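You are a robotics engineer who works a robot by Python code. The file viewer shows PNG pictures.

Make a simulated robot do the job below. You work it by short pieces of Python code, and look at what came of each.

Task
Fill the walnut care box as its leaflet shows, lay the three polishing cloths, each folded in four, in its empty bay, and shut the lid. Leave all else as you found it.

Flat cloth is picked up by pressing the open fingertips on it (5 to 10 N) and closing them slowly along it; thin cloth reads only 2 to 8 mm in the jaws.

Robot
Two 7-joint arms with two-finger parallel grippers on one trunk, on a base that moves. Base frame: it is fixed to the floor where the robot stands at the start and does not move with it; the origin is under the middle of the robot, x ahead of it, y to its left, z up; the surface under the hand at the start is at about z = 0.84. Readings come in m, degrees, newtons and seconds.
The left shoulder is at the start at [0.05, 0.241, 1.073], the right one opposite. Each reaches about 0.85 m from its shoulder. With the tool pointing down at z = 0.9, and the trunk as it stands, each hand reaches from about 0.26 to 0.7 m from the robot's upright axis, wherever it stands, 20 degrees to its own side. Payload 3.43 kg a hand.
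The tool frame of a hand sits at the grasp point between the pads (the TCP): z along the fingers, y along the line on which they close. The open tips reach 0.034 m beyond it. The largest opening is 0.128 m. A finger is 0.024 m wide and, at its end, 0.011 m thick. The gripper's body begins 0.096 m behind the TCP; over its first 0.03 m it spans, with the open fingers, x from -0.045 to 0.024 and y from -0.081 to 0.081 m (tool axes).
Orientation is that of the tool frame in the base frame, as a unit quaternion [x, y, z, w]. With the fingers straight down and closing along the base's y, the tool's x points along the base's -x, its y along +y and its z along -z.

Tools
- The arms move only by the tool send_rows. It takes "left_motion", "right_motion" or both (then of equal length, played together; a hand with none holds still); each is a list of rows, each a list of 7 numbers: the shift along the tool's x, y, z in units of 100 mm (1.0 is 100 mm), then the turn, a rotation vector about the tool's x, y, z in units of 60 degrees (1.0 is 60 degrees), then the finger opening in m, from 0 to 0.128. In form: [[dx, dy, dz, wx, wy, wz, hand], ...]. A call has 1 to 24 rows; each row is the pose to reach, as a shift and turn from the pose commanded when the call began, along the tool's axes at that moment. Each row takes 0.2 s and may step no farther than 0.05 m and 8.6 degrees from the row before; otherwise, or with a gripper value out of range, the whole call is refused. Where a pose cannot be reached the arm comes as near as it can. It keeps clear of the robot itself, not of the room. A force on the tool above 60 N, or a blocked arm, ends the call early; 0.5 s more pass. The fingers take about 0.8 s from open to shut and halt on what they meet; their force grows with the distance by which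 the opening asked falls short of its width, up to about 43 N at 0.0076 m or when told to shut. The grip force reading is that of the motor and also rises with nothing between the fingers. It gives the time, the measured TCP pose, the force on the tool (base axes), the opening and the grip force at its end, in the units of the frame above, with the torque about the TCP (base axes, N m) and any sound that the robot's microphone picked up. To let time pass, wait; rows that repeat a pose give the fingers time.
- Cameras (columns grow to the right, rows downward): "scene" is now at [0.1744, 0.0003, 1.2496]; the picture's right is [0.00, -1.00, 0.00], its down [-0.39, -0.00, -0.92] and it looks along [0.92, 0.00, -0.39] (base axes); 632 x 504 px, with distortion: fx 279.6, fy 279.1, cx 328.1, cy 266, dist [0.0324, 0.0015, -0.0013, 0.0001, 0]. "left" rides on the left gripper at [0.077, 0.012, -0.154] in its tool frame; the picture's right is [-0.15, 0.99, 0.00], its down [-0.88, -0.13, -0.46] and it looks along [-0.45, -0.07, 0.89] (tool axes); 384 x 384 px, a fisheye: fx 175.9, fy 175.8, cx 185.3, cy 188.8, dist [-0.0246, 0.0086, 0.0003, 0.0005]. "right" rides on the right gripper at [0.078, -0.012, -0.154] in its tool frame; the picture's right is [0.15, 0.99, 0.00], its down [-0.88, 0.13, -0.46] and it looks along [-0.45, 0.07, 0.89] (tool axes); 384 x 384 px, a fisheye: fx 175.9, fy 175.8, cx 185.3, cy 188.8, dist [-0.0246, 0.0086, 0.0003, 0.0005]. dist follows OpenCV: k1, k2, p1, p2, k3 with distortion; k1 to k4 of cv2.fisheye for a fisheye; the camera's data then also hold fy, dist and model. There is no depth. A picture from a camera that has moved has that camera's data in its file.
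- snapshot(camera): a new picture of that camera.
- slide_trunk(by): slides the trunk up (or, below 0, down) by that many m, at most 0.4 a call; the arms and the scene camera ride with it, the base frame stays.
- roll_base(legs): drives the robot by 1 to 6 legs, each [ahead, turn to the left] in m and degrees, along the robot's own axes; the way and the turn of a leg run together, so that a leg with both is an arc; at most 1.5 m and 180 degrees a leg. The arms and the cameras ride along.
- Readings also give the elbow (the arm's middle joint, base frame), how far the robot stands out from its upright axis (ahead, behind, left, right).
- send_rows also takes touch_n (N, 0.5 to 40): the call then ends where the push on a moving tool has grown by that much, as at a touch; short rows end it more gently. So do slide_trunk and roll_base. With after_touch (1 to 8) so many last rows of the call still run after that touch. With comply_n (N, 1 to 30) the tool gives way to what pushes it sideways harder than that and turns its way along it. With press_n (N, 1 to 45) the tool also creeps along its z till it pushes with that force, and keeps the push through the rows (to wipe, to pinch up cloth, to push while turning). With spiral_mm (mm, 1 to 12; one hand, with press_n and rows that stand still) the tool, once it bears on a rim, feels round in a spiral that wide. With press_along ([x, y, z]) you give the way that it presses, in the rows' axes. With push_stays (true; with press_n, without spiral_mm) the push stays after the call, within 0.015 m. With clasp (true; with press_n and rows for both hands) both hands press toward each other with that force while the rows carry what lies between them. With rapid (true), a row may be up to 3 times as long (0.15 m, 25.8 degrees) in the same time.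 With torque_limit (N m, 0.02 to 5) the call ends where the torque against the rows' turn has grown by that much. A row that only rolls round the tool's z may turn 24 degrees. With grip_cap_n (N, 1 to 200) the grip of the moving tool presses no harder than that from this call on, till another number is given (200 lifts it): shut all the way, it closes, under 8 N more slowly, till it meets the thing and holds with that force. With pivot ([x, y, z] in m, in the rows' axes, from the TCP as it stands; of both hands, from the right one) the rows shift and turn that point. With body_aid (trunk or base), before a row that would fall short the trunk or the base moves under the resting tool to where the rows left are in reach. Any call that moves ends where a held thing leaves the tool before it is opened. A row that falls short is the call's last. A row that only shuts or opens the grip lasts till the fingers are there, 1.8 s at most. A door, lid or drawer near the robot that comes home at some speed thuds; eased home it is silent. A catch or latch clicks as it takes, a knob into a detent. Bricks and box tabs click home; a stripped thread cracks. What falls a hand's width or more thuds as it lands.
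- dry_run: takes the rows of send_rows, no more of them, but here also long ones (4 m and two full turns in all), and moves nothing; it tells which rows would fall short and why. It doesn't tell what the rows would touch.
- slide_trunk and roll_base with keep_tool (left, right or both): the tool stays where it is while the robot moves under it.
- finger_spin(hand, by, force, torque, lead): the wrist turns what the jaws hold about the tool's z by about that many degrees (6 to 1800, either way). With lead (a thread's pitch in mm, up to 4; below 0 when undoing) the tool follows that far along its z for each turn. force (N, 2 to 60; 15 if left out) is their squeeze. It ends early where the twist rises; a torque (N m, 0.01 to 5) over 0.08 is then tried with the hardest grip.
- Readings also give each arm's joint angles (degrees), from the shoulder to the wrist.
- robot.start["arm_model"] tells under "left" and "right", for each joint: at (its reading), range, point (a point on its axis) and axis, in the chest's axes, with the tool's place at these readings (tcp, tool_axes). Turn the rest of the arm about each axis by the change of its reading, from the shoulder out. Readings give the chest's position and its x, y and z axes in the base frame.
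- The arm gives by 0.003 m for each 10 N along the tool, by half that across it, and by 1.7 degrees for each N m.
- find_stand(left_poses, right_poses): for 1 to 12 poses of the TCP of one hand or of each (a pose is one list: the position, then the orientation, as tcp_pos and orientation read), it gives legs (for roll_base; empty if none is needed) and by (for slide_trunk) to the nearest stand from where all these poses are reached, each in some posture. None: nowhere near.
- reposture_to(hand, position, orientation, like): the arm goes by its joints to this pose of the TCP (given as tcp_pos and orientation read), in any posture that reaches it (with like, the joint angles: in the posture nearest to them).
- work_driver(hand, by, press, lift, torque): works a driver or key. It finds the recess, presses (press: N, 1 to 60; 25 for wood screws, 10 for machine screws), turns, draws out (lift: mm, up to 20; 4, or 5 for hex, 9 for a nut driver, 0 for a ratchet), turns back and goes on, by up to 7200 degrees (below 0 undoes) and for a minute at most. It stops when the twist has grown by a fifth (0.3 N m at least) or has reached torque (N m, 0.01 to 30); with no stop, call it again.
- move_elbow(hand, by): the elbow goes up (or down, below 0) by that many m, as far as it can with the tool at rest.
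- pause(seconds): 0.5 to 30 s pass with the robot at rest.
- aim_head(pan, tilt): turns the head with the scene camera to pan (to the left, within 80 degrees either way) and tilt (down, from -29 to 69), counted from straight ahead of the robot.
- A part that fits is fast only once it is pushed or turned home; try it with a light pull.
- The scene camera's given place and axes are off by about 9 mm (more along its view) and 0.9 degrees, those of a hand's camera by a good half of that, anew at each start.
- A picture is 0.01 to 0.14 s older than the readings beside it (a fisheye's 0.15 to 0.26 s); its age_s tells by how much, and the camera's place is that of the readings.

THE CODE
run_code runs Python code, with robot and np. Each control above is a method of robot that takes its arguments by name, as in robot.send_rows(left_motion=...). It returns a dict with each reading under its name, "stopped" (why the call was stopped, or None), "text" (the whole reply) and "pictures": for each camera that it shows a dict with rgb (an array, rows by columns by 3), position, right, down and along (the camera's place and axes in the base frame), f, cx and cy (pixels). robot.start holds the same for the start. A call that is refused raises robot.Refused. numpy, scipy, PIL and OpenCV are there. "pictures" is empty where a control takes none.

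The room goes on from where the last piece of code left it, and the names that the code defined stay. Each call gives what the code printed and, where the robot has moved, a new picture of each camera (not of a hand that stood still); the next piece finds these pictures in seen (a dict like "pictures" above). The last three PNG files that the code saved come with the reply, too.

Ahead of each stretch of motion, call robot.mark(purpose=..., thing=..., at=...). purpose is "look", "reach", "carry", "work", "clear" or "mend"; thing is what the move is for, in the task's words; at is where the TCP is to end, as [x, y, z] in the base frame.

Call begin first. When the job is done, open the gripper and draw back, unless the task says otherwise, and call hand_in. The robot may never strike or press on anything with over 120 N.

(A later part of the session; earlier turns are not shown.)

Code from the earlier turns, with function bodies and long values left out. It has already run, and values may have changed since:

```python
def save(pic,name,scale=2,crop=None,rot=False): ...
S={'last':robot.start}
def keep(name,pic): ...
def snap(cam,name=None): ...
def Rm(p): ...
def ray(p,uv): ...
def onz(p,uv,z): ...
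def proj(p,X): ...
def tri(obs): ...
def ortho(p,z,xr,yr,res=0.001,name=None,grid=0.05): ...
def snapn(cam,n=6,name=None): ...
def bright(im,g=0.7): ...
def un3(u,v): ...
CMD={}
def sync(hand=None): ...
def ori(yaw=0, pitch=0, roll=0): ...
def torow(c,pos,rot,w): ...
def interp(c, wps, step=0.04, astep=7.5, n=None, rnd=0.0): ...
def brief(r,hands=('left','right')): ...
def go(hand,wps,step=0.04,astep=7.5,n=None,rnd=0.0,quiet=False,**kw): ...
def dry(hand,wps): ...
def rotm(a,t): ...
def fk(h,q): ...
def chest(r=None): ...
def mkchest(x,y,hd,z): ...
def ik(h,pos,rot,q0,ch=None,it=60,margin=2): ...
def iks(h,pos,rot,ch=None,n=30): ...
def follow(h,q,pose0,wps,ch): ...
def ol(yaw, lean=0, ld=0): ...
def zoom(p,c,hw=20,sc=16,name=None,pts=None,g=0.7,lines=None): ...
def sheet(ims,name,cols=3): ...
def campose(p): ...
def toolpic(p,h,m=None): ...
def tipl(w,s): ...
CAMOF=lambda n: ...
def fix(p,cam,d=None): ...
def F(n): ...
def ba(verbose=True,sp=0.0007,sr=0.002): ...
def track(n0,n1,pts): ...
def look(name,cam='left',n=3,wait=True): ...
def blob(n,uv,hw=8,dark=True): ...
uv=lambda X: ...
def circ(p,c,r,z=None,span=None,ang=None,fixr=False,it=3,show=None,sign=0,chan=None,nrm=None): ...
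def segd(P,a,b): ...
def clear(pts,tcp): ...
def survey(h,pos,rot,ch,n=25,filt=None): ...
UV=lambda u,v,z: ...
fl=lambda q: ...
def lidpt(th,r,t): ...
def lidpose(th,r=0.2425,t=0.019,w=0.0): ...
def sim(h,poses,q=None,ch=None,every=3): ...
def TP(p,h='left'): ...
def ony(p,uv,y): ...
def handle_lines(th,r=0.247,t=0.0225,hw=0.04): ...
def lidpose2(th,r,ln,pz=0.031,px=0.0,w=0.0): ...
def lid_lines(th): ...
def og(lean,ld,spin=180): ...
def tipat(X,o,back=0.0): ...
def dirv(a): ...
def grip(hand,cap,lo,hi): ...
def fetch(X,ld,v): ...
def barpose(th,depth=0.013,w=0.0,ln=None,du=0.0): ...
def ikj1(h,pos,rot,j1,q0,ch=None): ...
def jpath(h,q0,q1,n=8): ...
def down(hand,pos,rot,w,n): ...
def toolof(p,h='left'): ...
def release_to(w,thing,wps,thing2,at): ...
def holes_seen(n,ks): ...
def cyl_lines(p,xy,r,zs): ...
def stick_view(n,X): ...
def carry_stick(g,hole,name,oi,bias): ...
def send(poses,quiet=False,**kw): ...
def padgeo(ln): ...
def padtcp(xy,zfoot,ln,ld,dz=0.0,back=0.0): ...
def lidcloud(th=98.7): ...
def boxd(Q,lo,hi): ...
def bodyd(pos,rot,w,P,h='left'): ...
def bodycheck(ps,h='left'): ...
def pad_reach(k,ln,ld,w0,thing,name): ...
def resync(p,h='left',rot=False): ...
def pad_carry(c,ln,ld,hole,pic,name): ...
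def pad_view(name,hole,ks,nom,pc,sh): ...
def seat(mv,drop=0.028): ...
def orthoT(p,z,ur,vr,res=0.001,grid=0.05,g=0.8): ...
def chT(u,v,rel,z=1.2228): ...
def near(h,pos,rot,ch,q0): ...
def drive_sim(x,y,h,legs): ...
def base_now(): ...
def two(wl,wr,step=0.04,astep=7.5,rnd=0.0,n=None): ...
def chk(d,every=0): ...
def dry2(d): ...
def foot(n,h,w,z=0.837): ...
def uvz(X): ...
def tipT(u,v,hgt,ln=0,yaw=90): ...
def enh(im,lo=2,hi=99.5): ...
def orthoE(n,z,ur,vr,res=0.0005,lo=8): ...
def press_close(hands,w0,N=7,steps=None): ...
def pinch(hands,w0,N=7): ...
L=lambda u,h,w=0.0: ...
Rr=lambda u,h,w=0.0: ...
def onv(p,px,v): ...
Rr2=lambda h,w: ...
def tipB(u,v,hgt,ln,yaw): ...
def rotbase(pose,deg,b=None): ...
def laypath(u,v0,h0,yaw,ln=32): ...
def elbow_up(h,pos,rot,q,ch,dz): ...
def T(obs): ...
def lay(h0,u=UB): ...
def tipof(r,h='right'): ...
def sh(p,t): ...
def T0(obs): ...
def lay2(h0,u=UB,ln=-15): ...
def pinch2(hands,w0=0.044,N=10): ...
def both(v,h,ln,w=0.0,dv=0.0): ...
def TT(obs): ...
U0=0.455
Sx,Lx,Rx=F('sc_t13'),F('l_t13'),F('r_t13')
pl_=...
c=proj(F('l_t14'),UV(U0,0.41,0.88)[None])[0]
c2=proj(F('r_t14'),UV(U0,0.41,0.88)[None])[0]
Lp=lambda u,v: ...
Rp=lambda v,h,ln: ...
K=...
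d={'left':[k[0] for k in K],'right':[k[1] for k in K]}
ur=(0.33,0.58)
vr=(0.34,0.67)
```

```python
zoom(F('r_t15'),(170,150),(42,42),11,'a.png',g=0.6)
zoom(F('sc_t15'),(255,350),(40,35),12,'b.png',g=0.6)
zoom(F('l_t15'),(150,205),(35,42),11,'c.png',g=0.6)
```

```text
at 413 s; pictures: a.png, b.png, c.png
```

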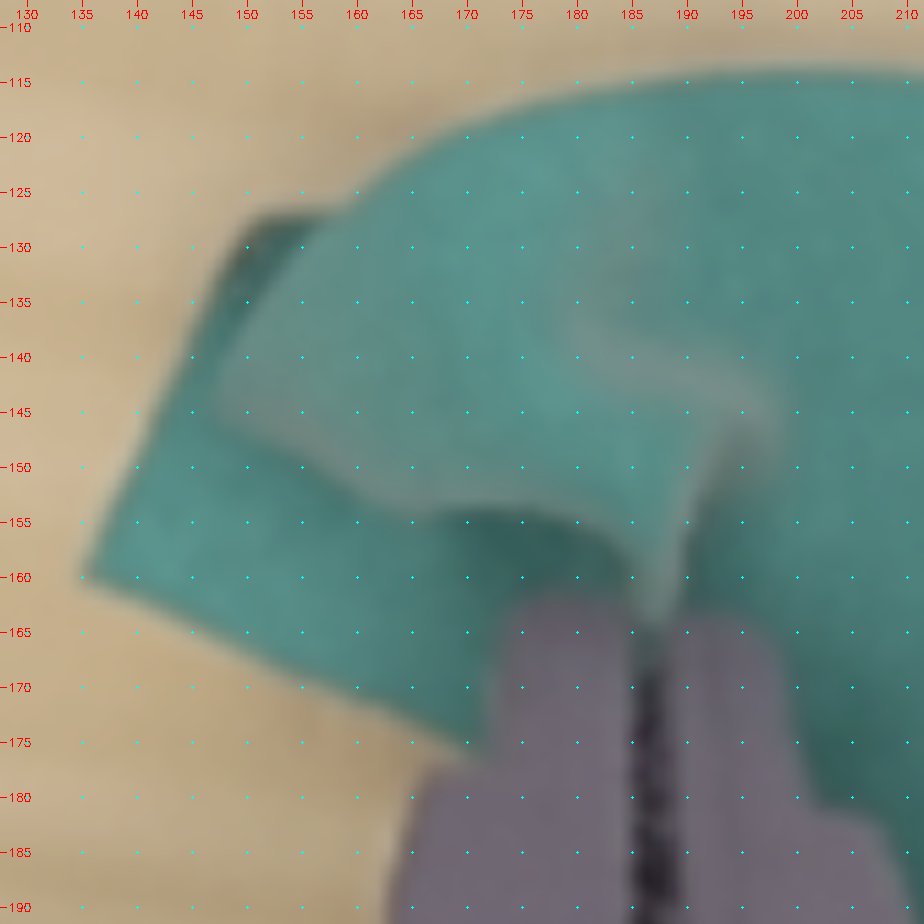

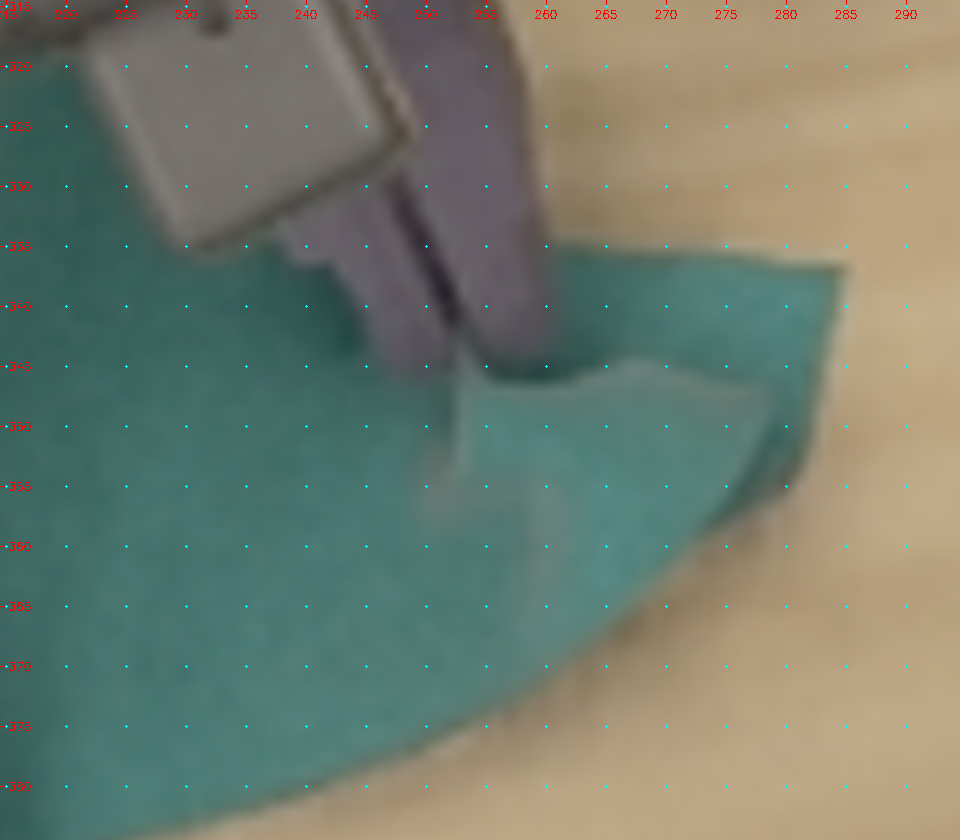

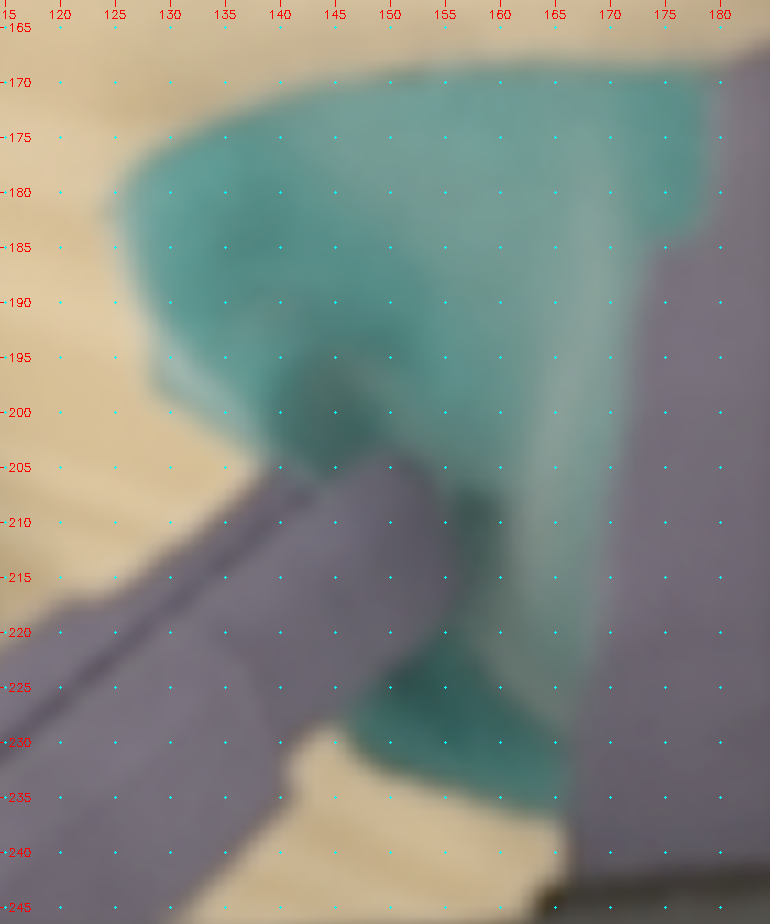

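```python
brief(S['last'])
Rq=lambda u,v,h,w=0.0:(*tipB(u,v,h,0,0),w)
p=[Rq(U0,0.505,0.005,0.014),Rq(U0,0.505,0.02,0.014),Rq(U0,0.50,0.045,0.014),Rq(0.452,0.475,0.048,0.0),Rq(0.451,0.452,0.035,0.0),Rq(0.451,0.451,0.016,0.0)]
dry2({'right':p+[Rq(0.451,0.451,0.002),Rq(0.39,0.378,0.002)]})
robot.mark(purpose='mend',thing='teal polishing cloth',at=list(map(float,p[-1][0])))
r=send({'right':p},quiet=True)
pr=look('r_t16','right'); ps=snapn('scene',3,'sc_t16')
sheet([orthoT(F(n),0.839,ur,vr,0.0005,g=0.7) for n in ('r_t16','sc_t16')],'a.png',2)
```

```text
t 413.4 stopped None
left [0.4868, 0.5312, 0.8774] [0.083, 0.963, -0.256, -0.02] F [0.8, 1.2, 2.8] T [-0.5, -0.01, -0.07] w 0.0 g 32.9 q [68.3, 24.9, -88.0, 90.2, -83.8, 66.5, -151.0] elb [0.286, 0.847, 1.125]
right [0.5331, 0.4212, 0.8825] [0.082, 0.997, 0.001, -0.003] F [-2.6, 0.3, 1.5] T [-0.11, -0.56, 0.14] w 0.0027 g 42.2 q [90.0, 34.1, -111.4, 108.7, 83.1, -69.6, 105.5] elb [0.545, 0.14, 1.224]
every row is in reach
at 416 s; pictures: scene, right, a.png
```

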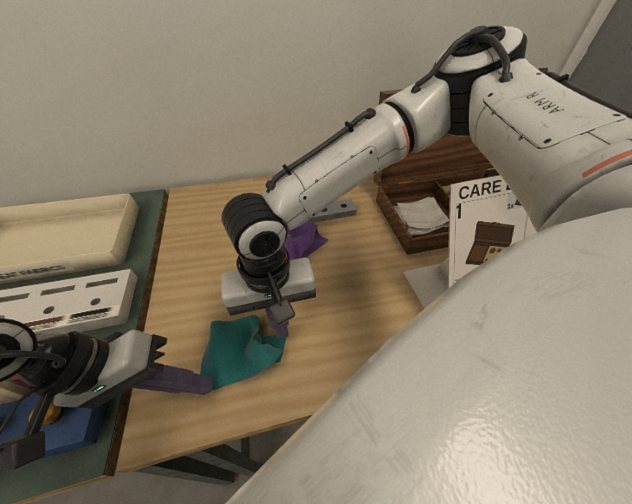

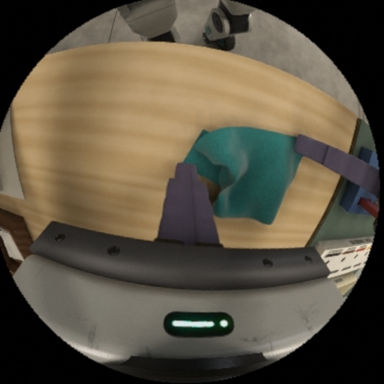

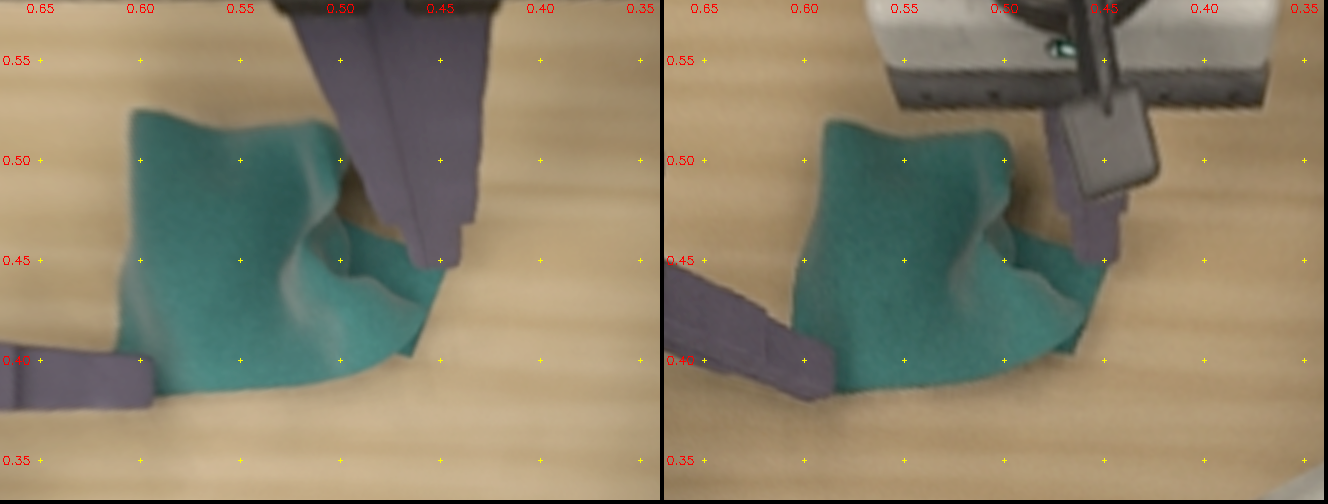

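```python
r=send({'right':[Rq(0.446,0.453,0.008),Rq(0.445,0.454,0.004)]},quiet=True)
p=[Rq(0.445,0.454,0.004)]*3+interp(list(Rq(0.445,0.454,0.004)),[Rq(0.425,0.415,0.004),Rq(0.392,0.38,0.004)],step=0.016,rnd=0.8)
robot.mark(purpose='mend',thing='teal polishing cloth',at=list(map(float,p[-1][0])))
r=send({'right':p},press_n=5)
pr=look('r_t17','right'); ps=snapn('scene',3,'sc_t17')
sheet([orthoT(F(n),0.839,ur,vr,0.0005,g=0.7) for n in ('r_t17','sc_t17')],'a.png',2)
```

```text
t 418.9 stopped None
right [0.4515, 0.3096, 0.8753] [0.082, 0.997, 0.006, 0.001] F [-0.2, 2.9, 6.3] T [0.08, -0.28, -0.01] w 0.0 g 33.8 q [88.3, 55.7, -117.8, 135.5, 67.3, -70.1, 113.7] elb [0.502, 0.03, 1.217]
  > right joints allow a turn about the tool's z of: [60.0, -290.0]
at 420 s; pictures: scene, right, a.png
```

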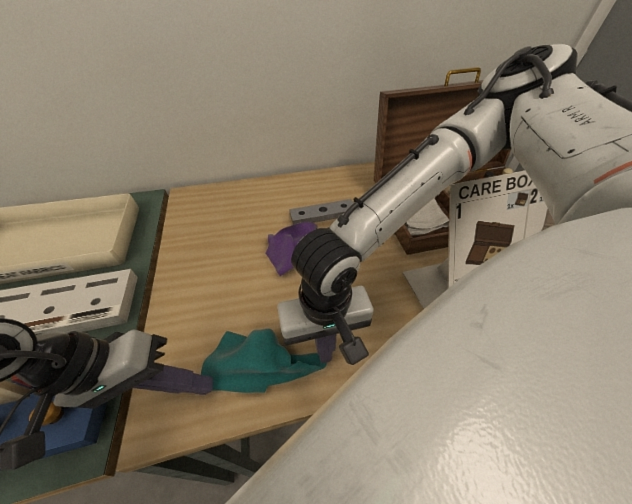

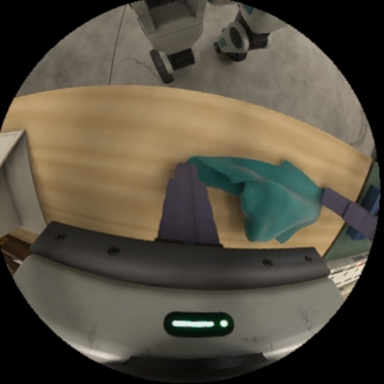

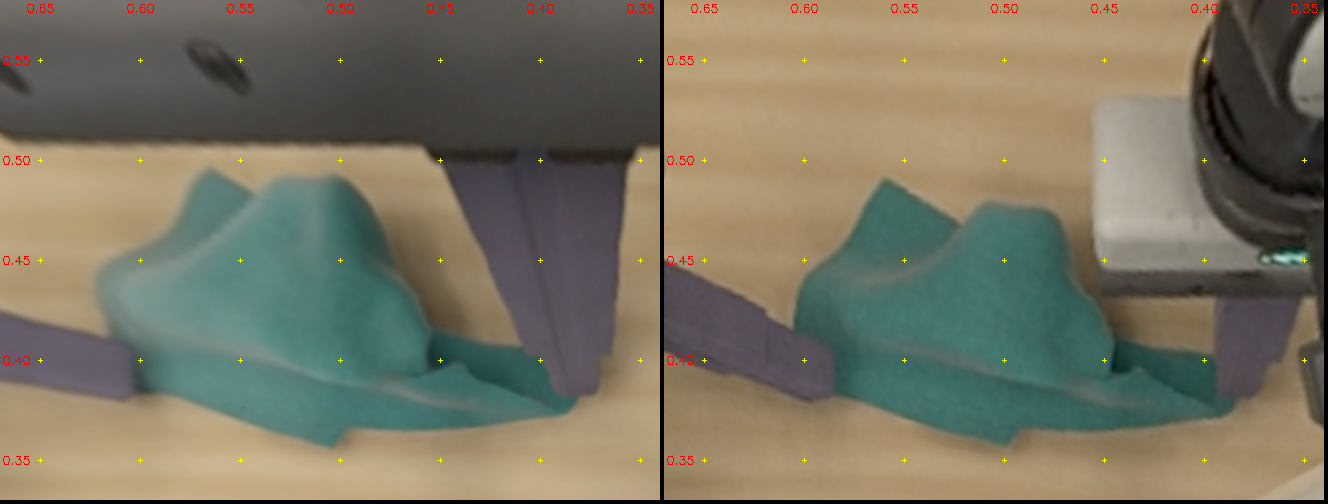

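```python
CMD['right'][0]=np.array(S['last']['right_tcp_pos'])
p=interp(CMD['right'],[Rq(0.392,0.38,0.03),Rq(0.47,0.47,0.09,0.03)],step=0.03,rnd=0.5)
robot.mark(purpose='mend',thing='teal polishing cloth',at=list(map(float,p[-1][0])))
r=send({'right':p},quiet=True)
pr=look('r_t18','right'); ps=snapn('scene',4,'sc_t18'); pl=snapn('left',3,'l_t18')
c=proj(F('r_t18'),UV(0.42,0.51,0.85)[None])[0]; zoom(F('r_t18'),c,(75,55),8,'a.png',g=0.6)
c=proj(F('sc_t18'),UV(0.42,0.50,0.85)[None])[0]; zoom(F('sc_t18'),c,(72,45),9,'b.png',g=0.6)
c=proj(F('l_t18'),UV(0.42,0.52,0.85)[None])[0]; zoom(F('l_t18'),c,(60,50),9,'c.png',g=0.6)
```

```text
at 422 s; pictures: scene, right, a.png, b.png, c.png
```

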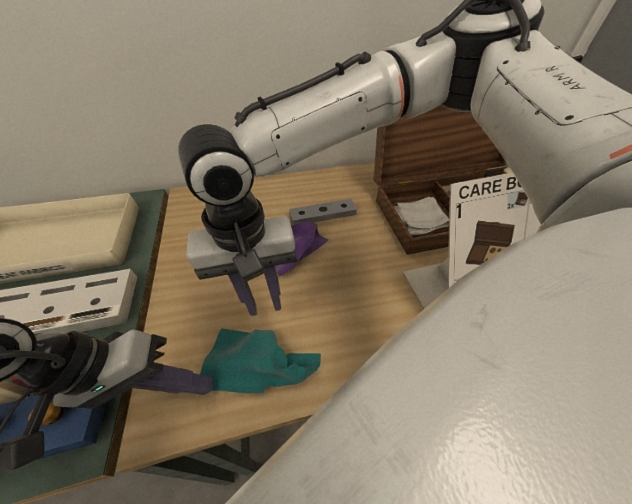

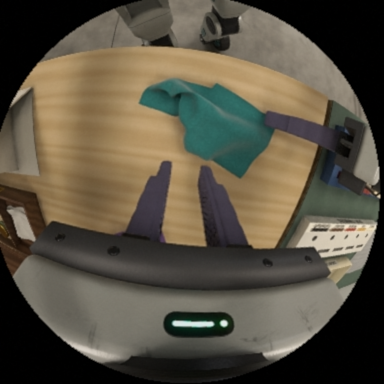

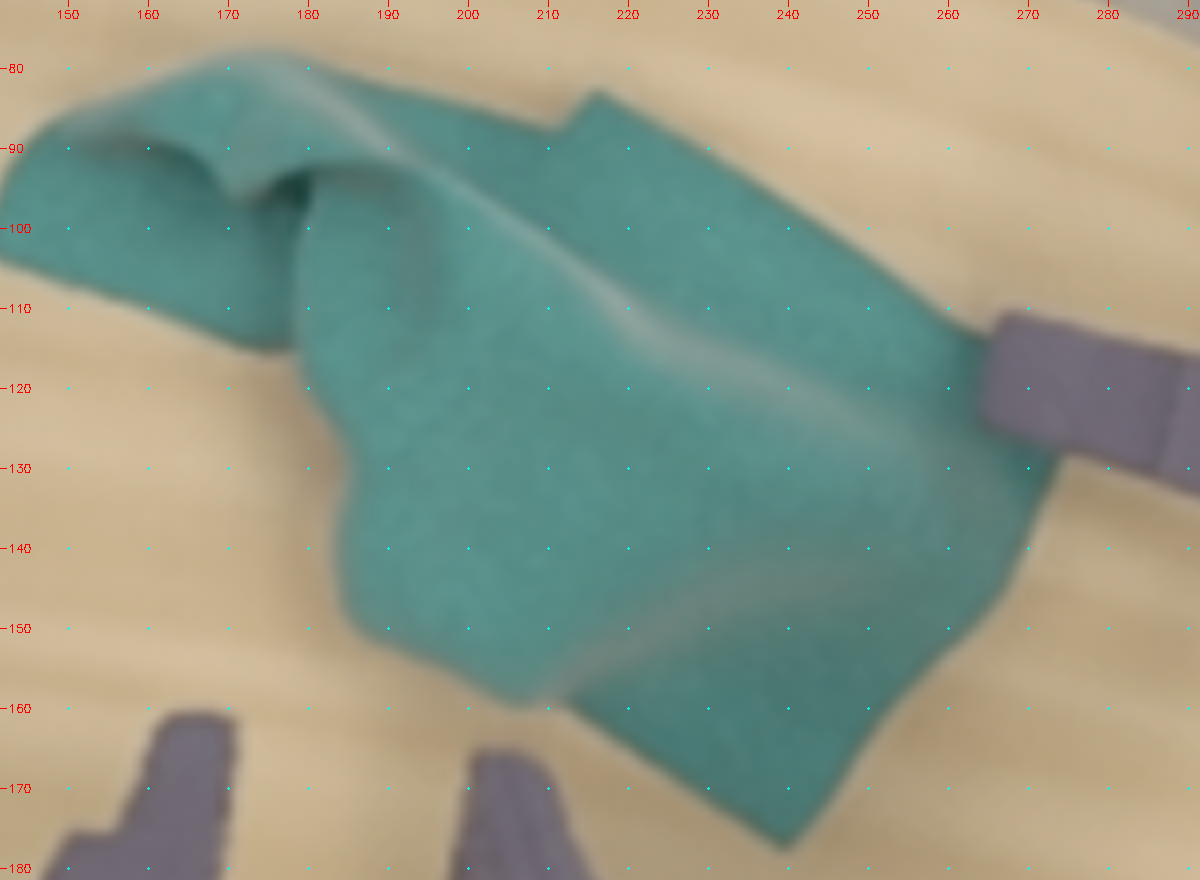

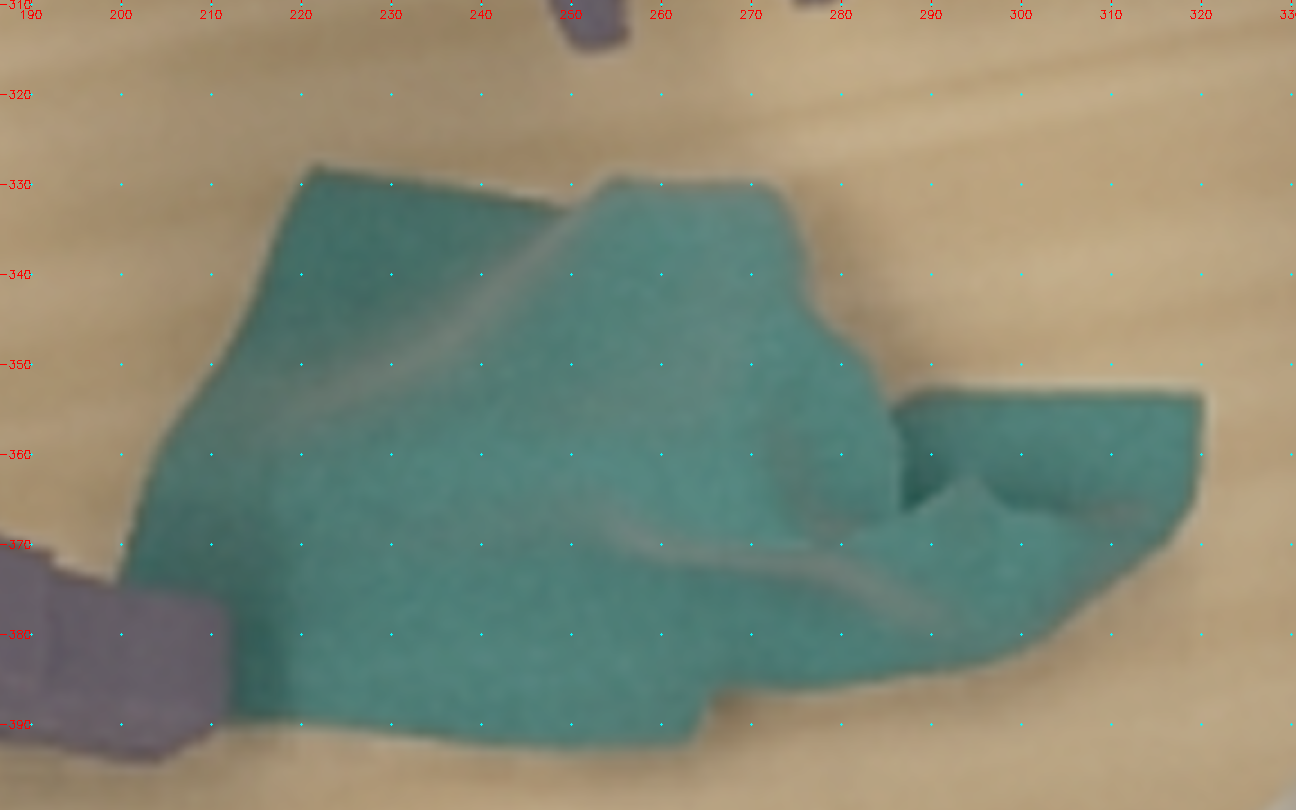

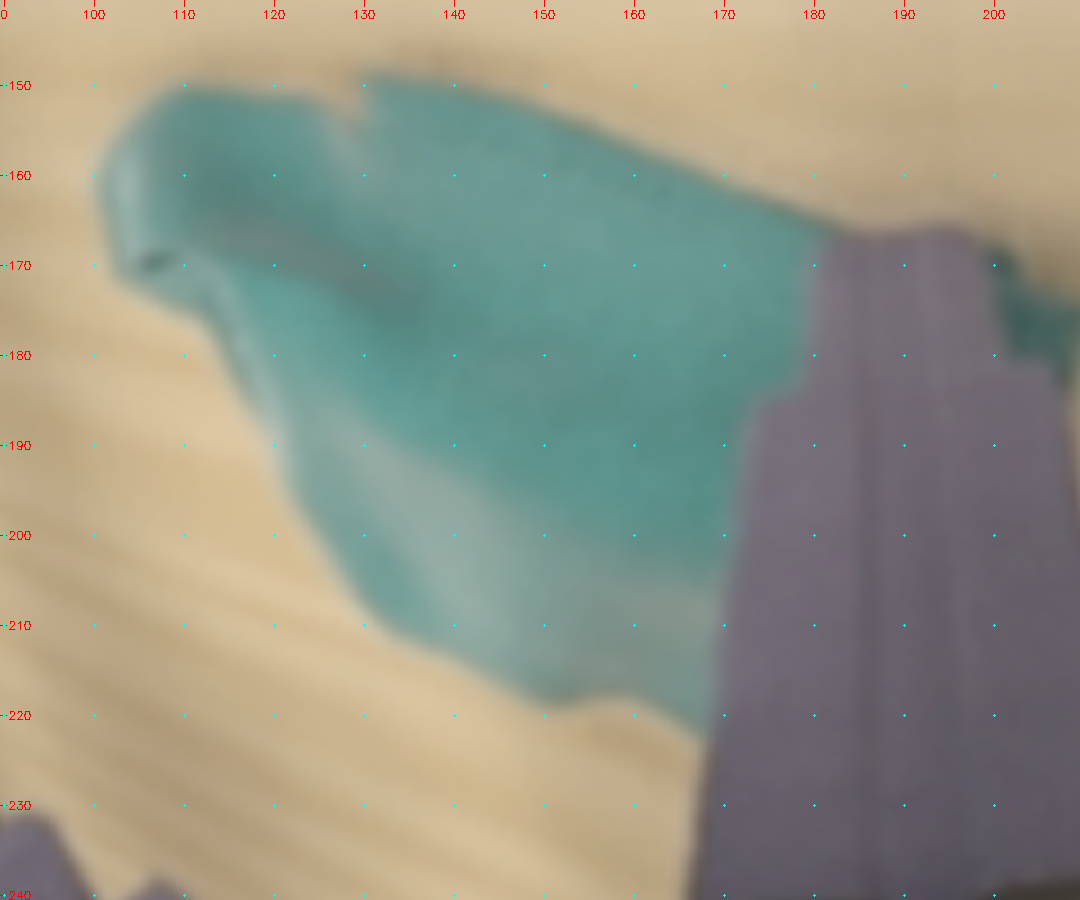

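```python
Sx,Rx=F('sc_t18'),F('r_t18')
print('K');TT([(Sx,(221.5,328)),(Rx,(240,178))])
print('fold edge at pleat');TT([(Sx,(249,333)),(Rx,(212,159.5))])
print('pleat top');TT([(Sx,(255,329.5)),(Rx,(206,160))])
print('end mid');TT([(Sx,(205,358)),(Rx,(267,146))])
print('N');TT([(Sx,(263,392)),(Rx,(216,83))])
print('C');TT([(Sx,(320.5,353.5)),(Rx,(140.5,103))])
print('tip');TT([(Sx,(294,362.5)),(Rx,(171.5,97))])
Ro=lambda u,v,h,ln=-25,yaw=0,w=0.0:(*tipT(u,v,h,ln,yaw),w)
p=interp(CMD['right'],[Ro(0.468,0.55,0.045),Ro(0.467,0.561,0.012)],step=0.025,astep=6,rnd=0.4)
print(np.round(uvz(p[-1][0]),3)); pp=p+[Ro(0.467,0.561,0.005),Ro(0.486,0.60,0.005)]
sim('right',pp,every=0); dry2({'right':pp})
```

```text
K
Traceback (most recent call last):
  File "code158", line 2, in <module>
    print('K');TT([(Sx,(221.5,328)),(Rx,(240,178))])
               ~~^^^^^^^^^^^^^^^^^^^^^^^^^^^^^^^^^^^
  File "code142", line 6, in TT
    X,e=tri(obs); print(uvz(X).round(3),e)
        ~~~^^^^^
  File "code2", line 42, in tri
    d=ray(p,uv)[0];o=np.array(p['position']);M=np.eye(3)-np.outer(d,d);A+=M;b+=M@o;L.append((M,o))
      ~~~^^^^^^
  File "code2", line 24, in ray
    n=cv2.undistortPoints(uv,K(p),np.array(p['dist'])).reshape(-1,2); d=np.c_[n,np.ones(len(n))]
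                             ~^^^
TypeError: 'list' object is not callable
at 422 s; pictures: none, as the robot has not moved
```

```python
def K(p): return np.array([[p['f'],0,p['cx']],[0,p.get('fy',p['f']),p['cy']],[0,0,1.0]])
import types,dis
mine=set('L A B C D E T W P Rr lay x y hd rel turn w p q t c g st d ps pl pr ur vr rot bay ss wl wr yaw ch mid hov pre f h a b z nm px n ln'.split())
for nme,fn in list(globals().items()):
    if isinstance(fn,types.FunctionType):
        def gl(co):
            s={i.argval for i in dis.get_instructions(co) if i.opname=='LOAD_GLOBAL'}
            for k in co.co_consts:
                if isinstance(k,types.CodeType): s|=gl(k)
            return s
        u_=gl(fn.__code__)&mine
        if u_: print(nme,u_)
```

```text
at 422 s; pictures: none, as the robot has not moved
```

```python
Sx,Rx=F('sc_t18'),F('r_t18')
print('K');TT([(Sx,(221.5,328)),(Rx,(240,178))])
print('fold edge at pleat');TT([(Sx,(249,333)),(Rx,(212,159.5))])
print('pleat top');TT([(Sx,(255,329.5)),(Rx,(206,160))])
print('end mid');TT([(Sx,(205,358)),(Rx,(267,146))])
print('N');TT([(Sx,(263,392)),(Rx,(216,83))])
print('C');TT([(Sx,(320.5,353.5)),(Rx,(140.5,103))])
print('tip');TT([(Sx,(294,362.5)),(Rx,(171.5,97))])
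Ro=lambda u,v,h,ln=-25,yaw=0,w=0.0:(*tipT(u,v,h,ln,yaw),w)
p=interp(CMD['right'],[Ro(0.468,0.55,0.045),Ro(0.467,0.561,0.012)],step=0.025,astep=6,rnd=0.4)
print(np.round(uvz(p[-1][0]),3)); pp=p+[Ro(0.467,0.561,0.005),Ro(0.486,0.60,0.005)]
sim('right',pp,every=0); dry2({'right':pp})
```

```text
K
[0.5   0.57  0.838] [0.0006, 0.0006]
fold edge at pleat
[0.477 0.516 0.834] [0.0013, 0.0013]
pleat top
[0.476 0.504 0.844] [0.0002, 0.0002]
end mid
[0.431 0.59  0.866] [0.0003, 0.0003]
N
[0.354 0.498 0.85 ] [0.0007, 0.0007]
C
[0.398 0.39  0.841] [0.0003, 0.0003]
tip
[0.386 0.439 0.862] [0.0008, 0.0008]
[0.481 0.561 0.884]
min clearance [0.145 0.145 0.331] max err 0.0001 end q [  80.   14. -101.   55.  114.  -83.   67.]
every row is in reach
at 422 s; pictures: scene
```

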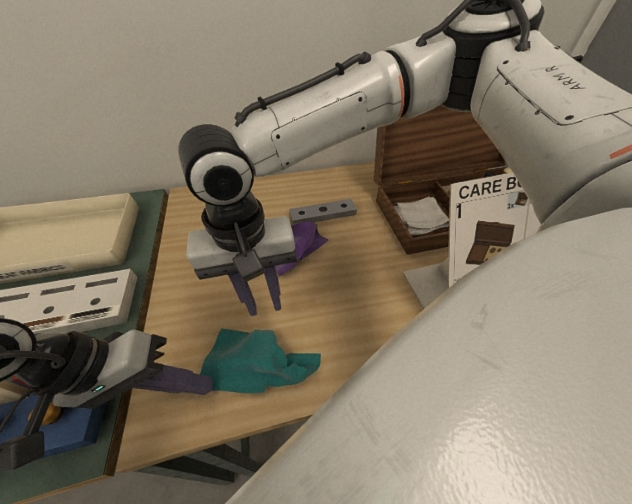

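```python
p=interp(CMD['right'],[Ro(0.477,0.555,0.045),Ro(0.477,0.564,0.009)],step=0.025,astep=6,rnd=0.4)
robot.mark(purpose='mend',thing='teal polishing cloth',at=list(map(float,Ro(0.489,0.603,0.005)[0])))
r=send({'right':p},quiet=True)
p=[p[-1]]*3+interp(list(p[-1]),[Ro(0.489,0.603,0.009)],step=0.012)
r=send({'right':p},press_n=5,press_along=[float(a) for a in CMD['right'][1].inv().apply([0,0,-1])])
pr=look('r_t19','right'); ps=snapn('scene',4,'sc_t19'); pl=snapn('left',3,'l_t19')
c=proj(F('r_t19'),UV(0.43,0.52,0.85)[None])[0]; zoom(F('r_t19'),c,(95,70),6,'a.png',g=0.6)
c=proj(F('sc_t19'),UV(0.43,0.51,0.85)[None])[0]; zoom(F('sc_t19'),c,(72,45),9,'b.png',g=0.6)
sheet([orthoT(F(n),0.839,ur,vr,0.0005,g=0.7) for n in ('r_t19','sc_t19')],'c.png',2)
```

```text
t 425.2 stopped None
right [0.5968, 0.5077, 0.8777] [0.085, 0.972, 0.013, -0.218] F [-2.3, -1.0, 5.0] T [0.01, 0.0, 0.14] w 0.0 g 33.5 q [79.8, 13.4, -100.3, 53.1, 113.2, -83.8, 66.3] elb [0.54, 0.25, 1.174]
  > right joints allow a turn about the tool's z of: [110.0, -240.0]
at 426 s; pictures: scene, right, a.png, b.png, c.png
```

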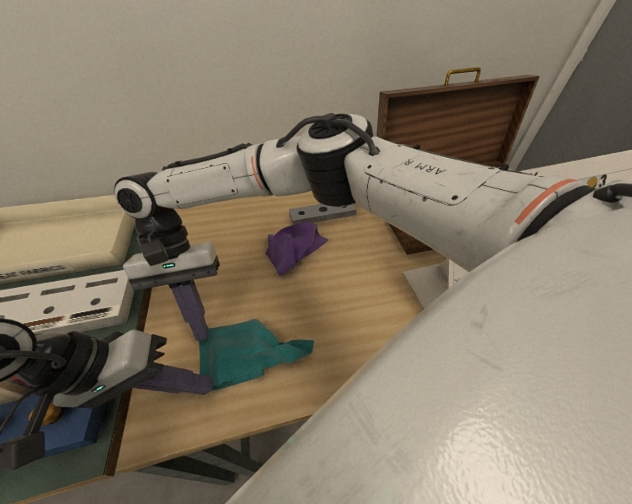

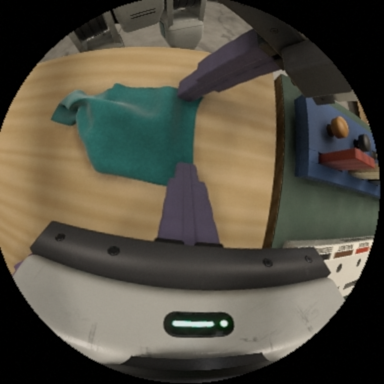

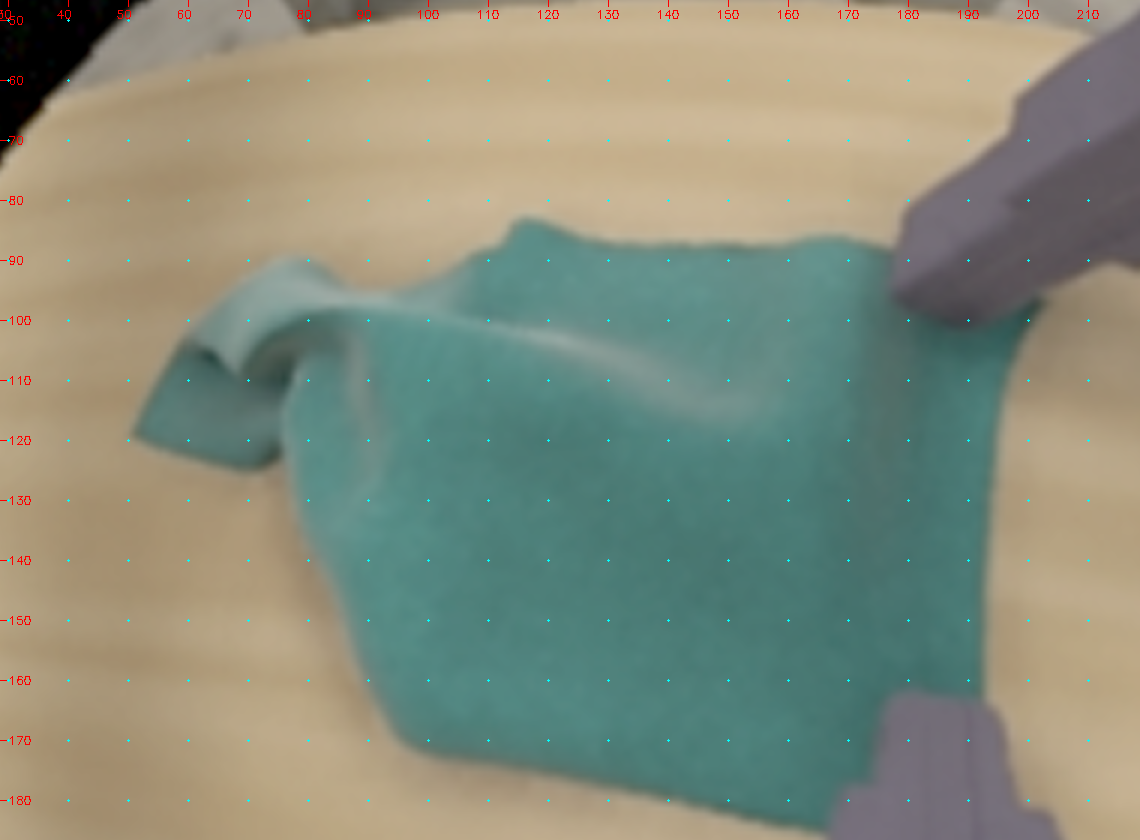

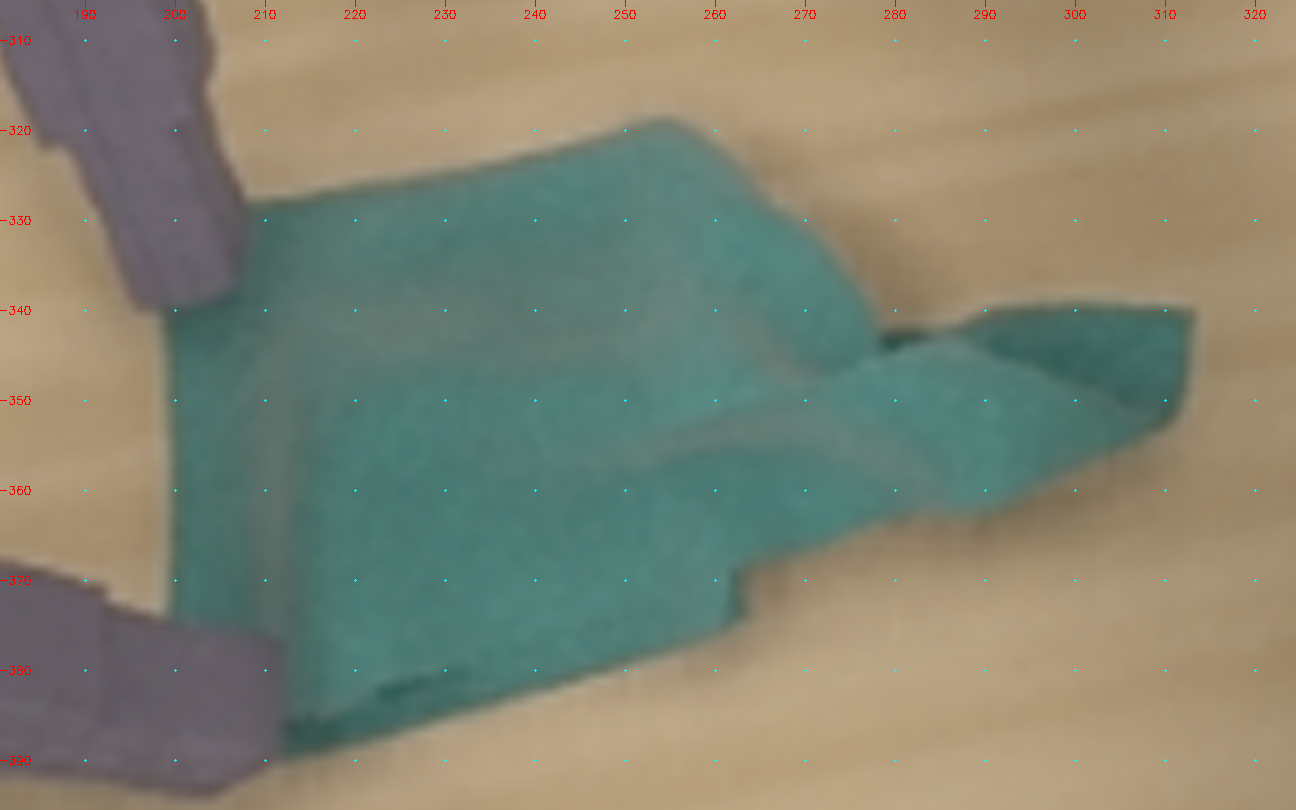

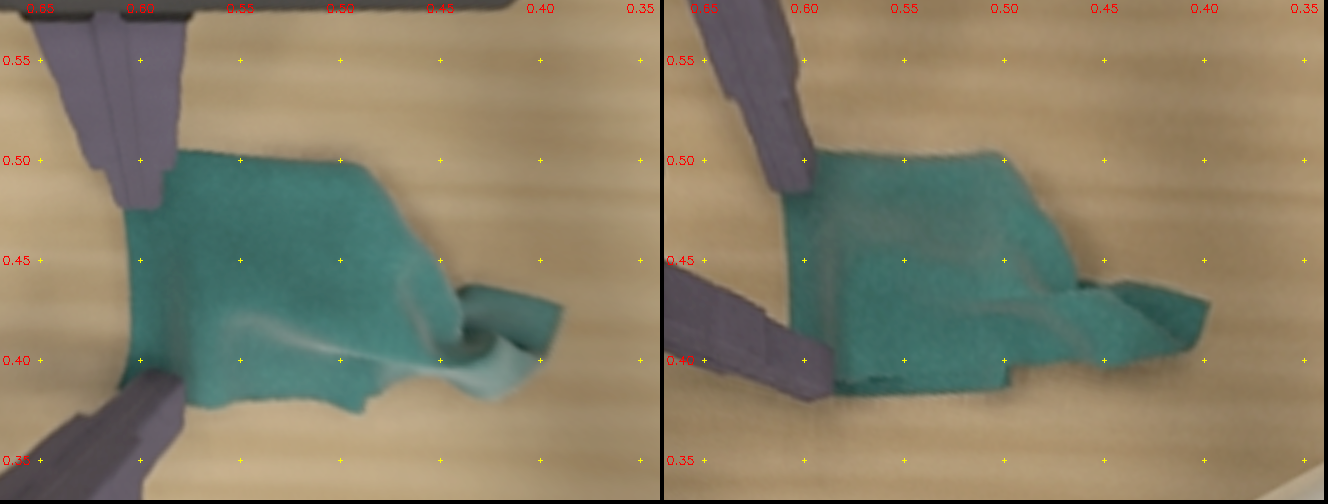

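```python
c=proj(F('l_t19'),UV(0.42,0.53,0.85)[None])[0]; zoom(F('l_t19'),c,(50,50),10,'a.png',g=0.6)
im=F('sc_t19')['rgb'].astype(float); sub=dict(F('sc_t19')); sub['rgb']=np.clip((im-20)*2.6,0,255).astype(np.uint8)
zoom(sub,(245,360),(55,42),11,'b.png',g=1.0)
im=F('r_t19')['rgb'].astype(float); sub=dict(F('r_t19')); sub['rgb']=np.clip((im-25)*2.6,0,255).astype(np.uint8)
zoom(sub,(135,130),(80,58),7,'c.png',g=1.0)
```

```text
at 426 s; pictures: a.png, b.png, c.png
```

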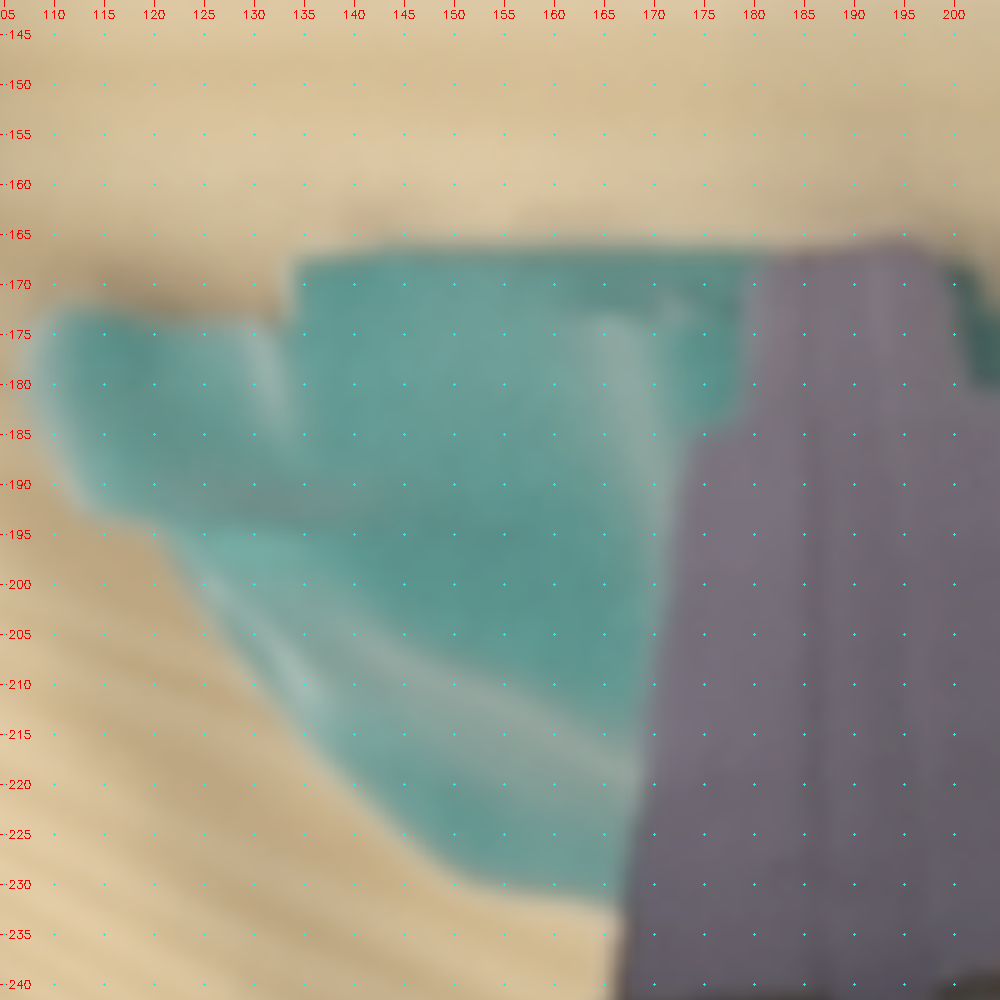

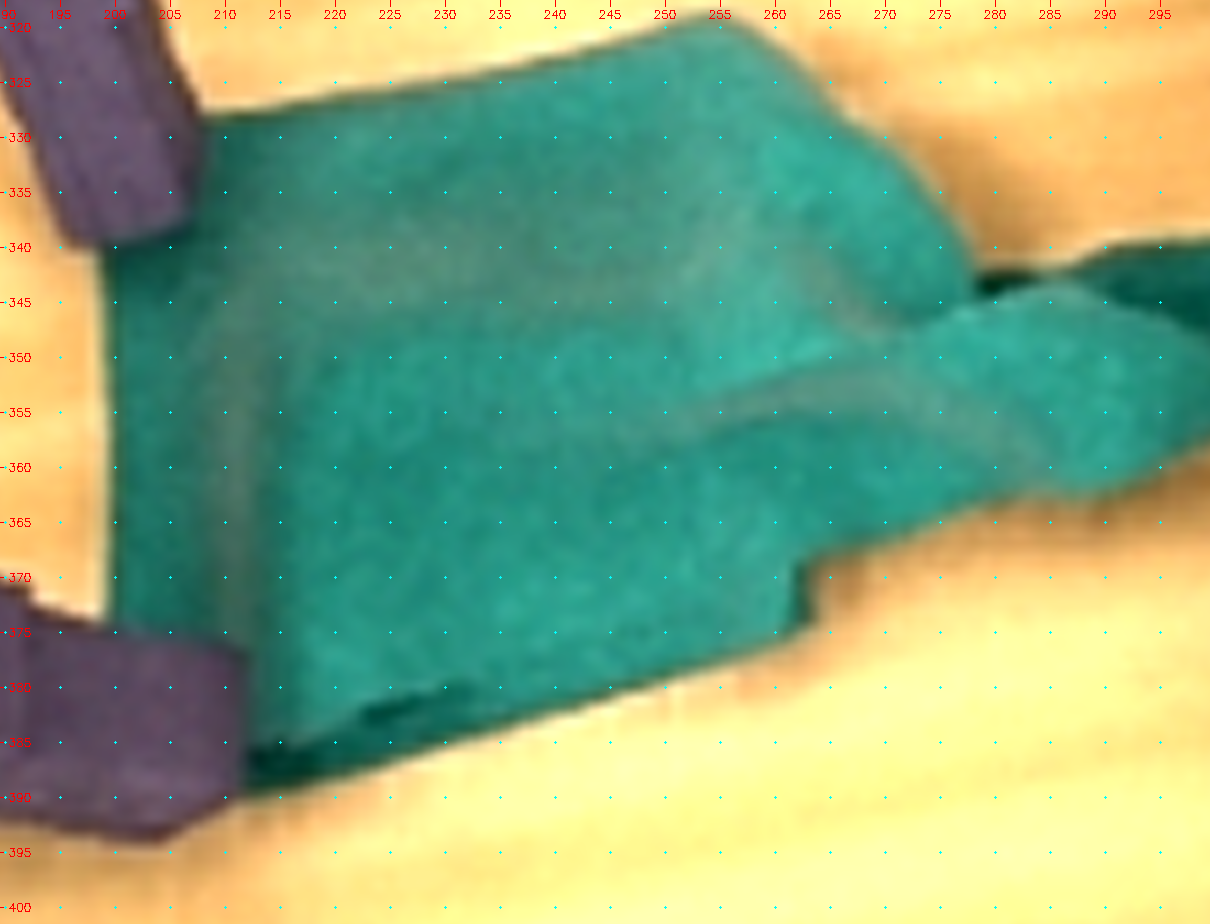

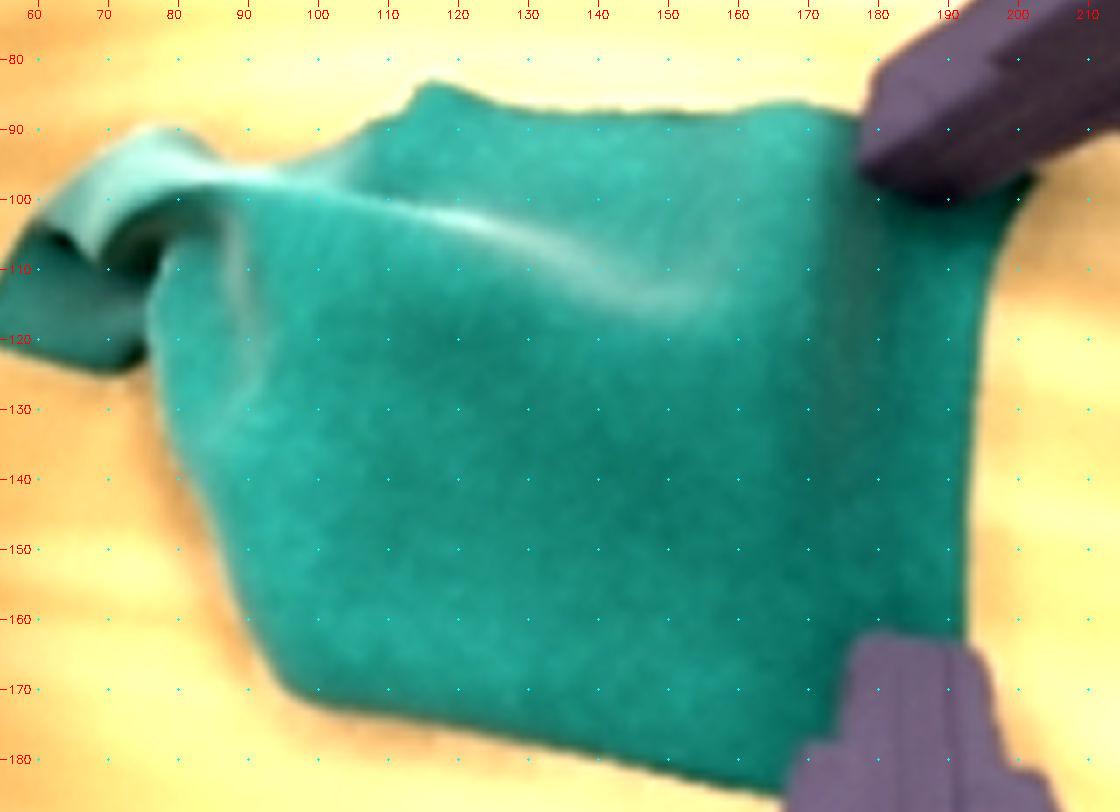

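```python
for h in ('left','right'): CMD[h][0]=np.array(S['last'][h+'_tcp_pos'])
wl=[(*tipB(0.389,0.595,0.035,30,0),0.0),(*tipB(0.36,0.74,0.16,15,15),0.02),(*tipB(0.28,0.88,0.21,0,40),0.04)]
wr=[Ro(0.489,0.603,0.035),Ro(0.47,0.592,0.05,-15,0,0.02),Ro(0.434,0.581,0.035,0,0,0.036)]
d=two(wl,wr,step=0.035,astep=6,rnd=0.5); chk(d); dry2(d)
robot.mark(purpose='reach',thing='teal polishing cloth',at=list(map(float,d['right'][-1][0])))
r=send(d,quiet=True)
pr=look('r_t20','right'); ps=snapn('scene',4,'sc_t20')
ur=(0.35,0.54); vr=(0.45,0.65)
sheet([orthoE(n,0.839,ur,vr,0.0003,lo=1) for n in ('r_t20','sc_t20')],'a.png',2)
```

```text
left min clearance [0.725 0.585 0.46 ] max err 0.0 end q [  99.   57.  -85.  105.  -82.  101. -121.]
body: lid 0.619 leaflet 0.428
right min clearance [0.183 0.185 0.424] max err 0.0 end q [  93.   20. -110.   99.   90.  -71.  108.]
body: lid 0.473 leaflet 0.356
every row is in reach
at 429 s; pictures: scene, right, left, a.png
```

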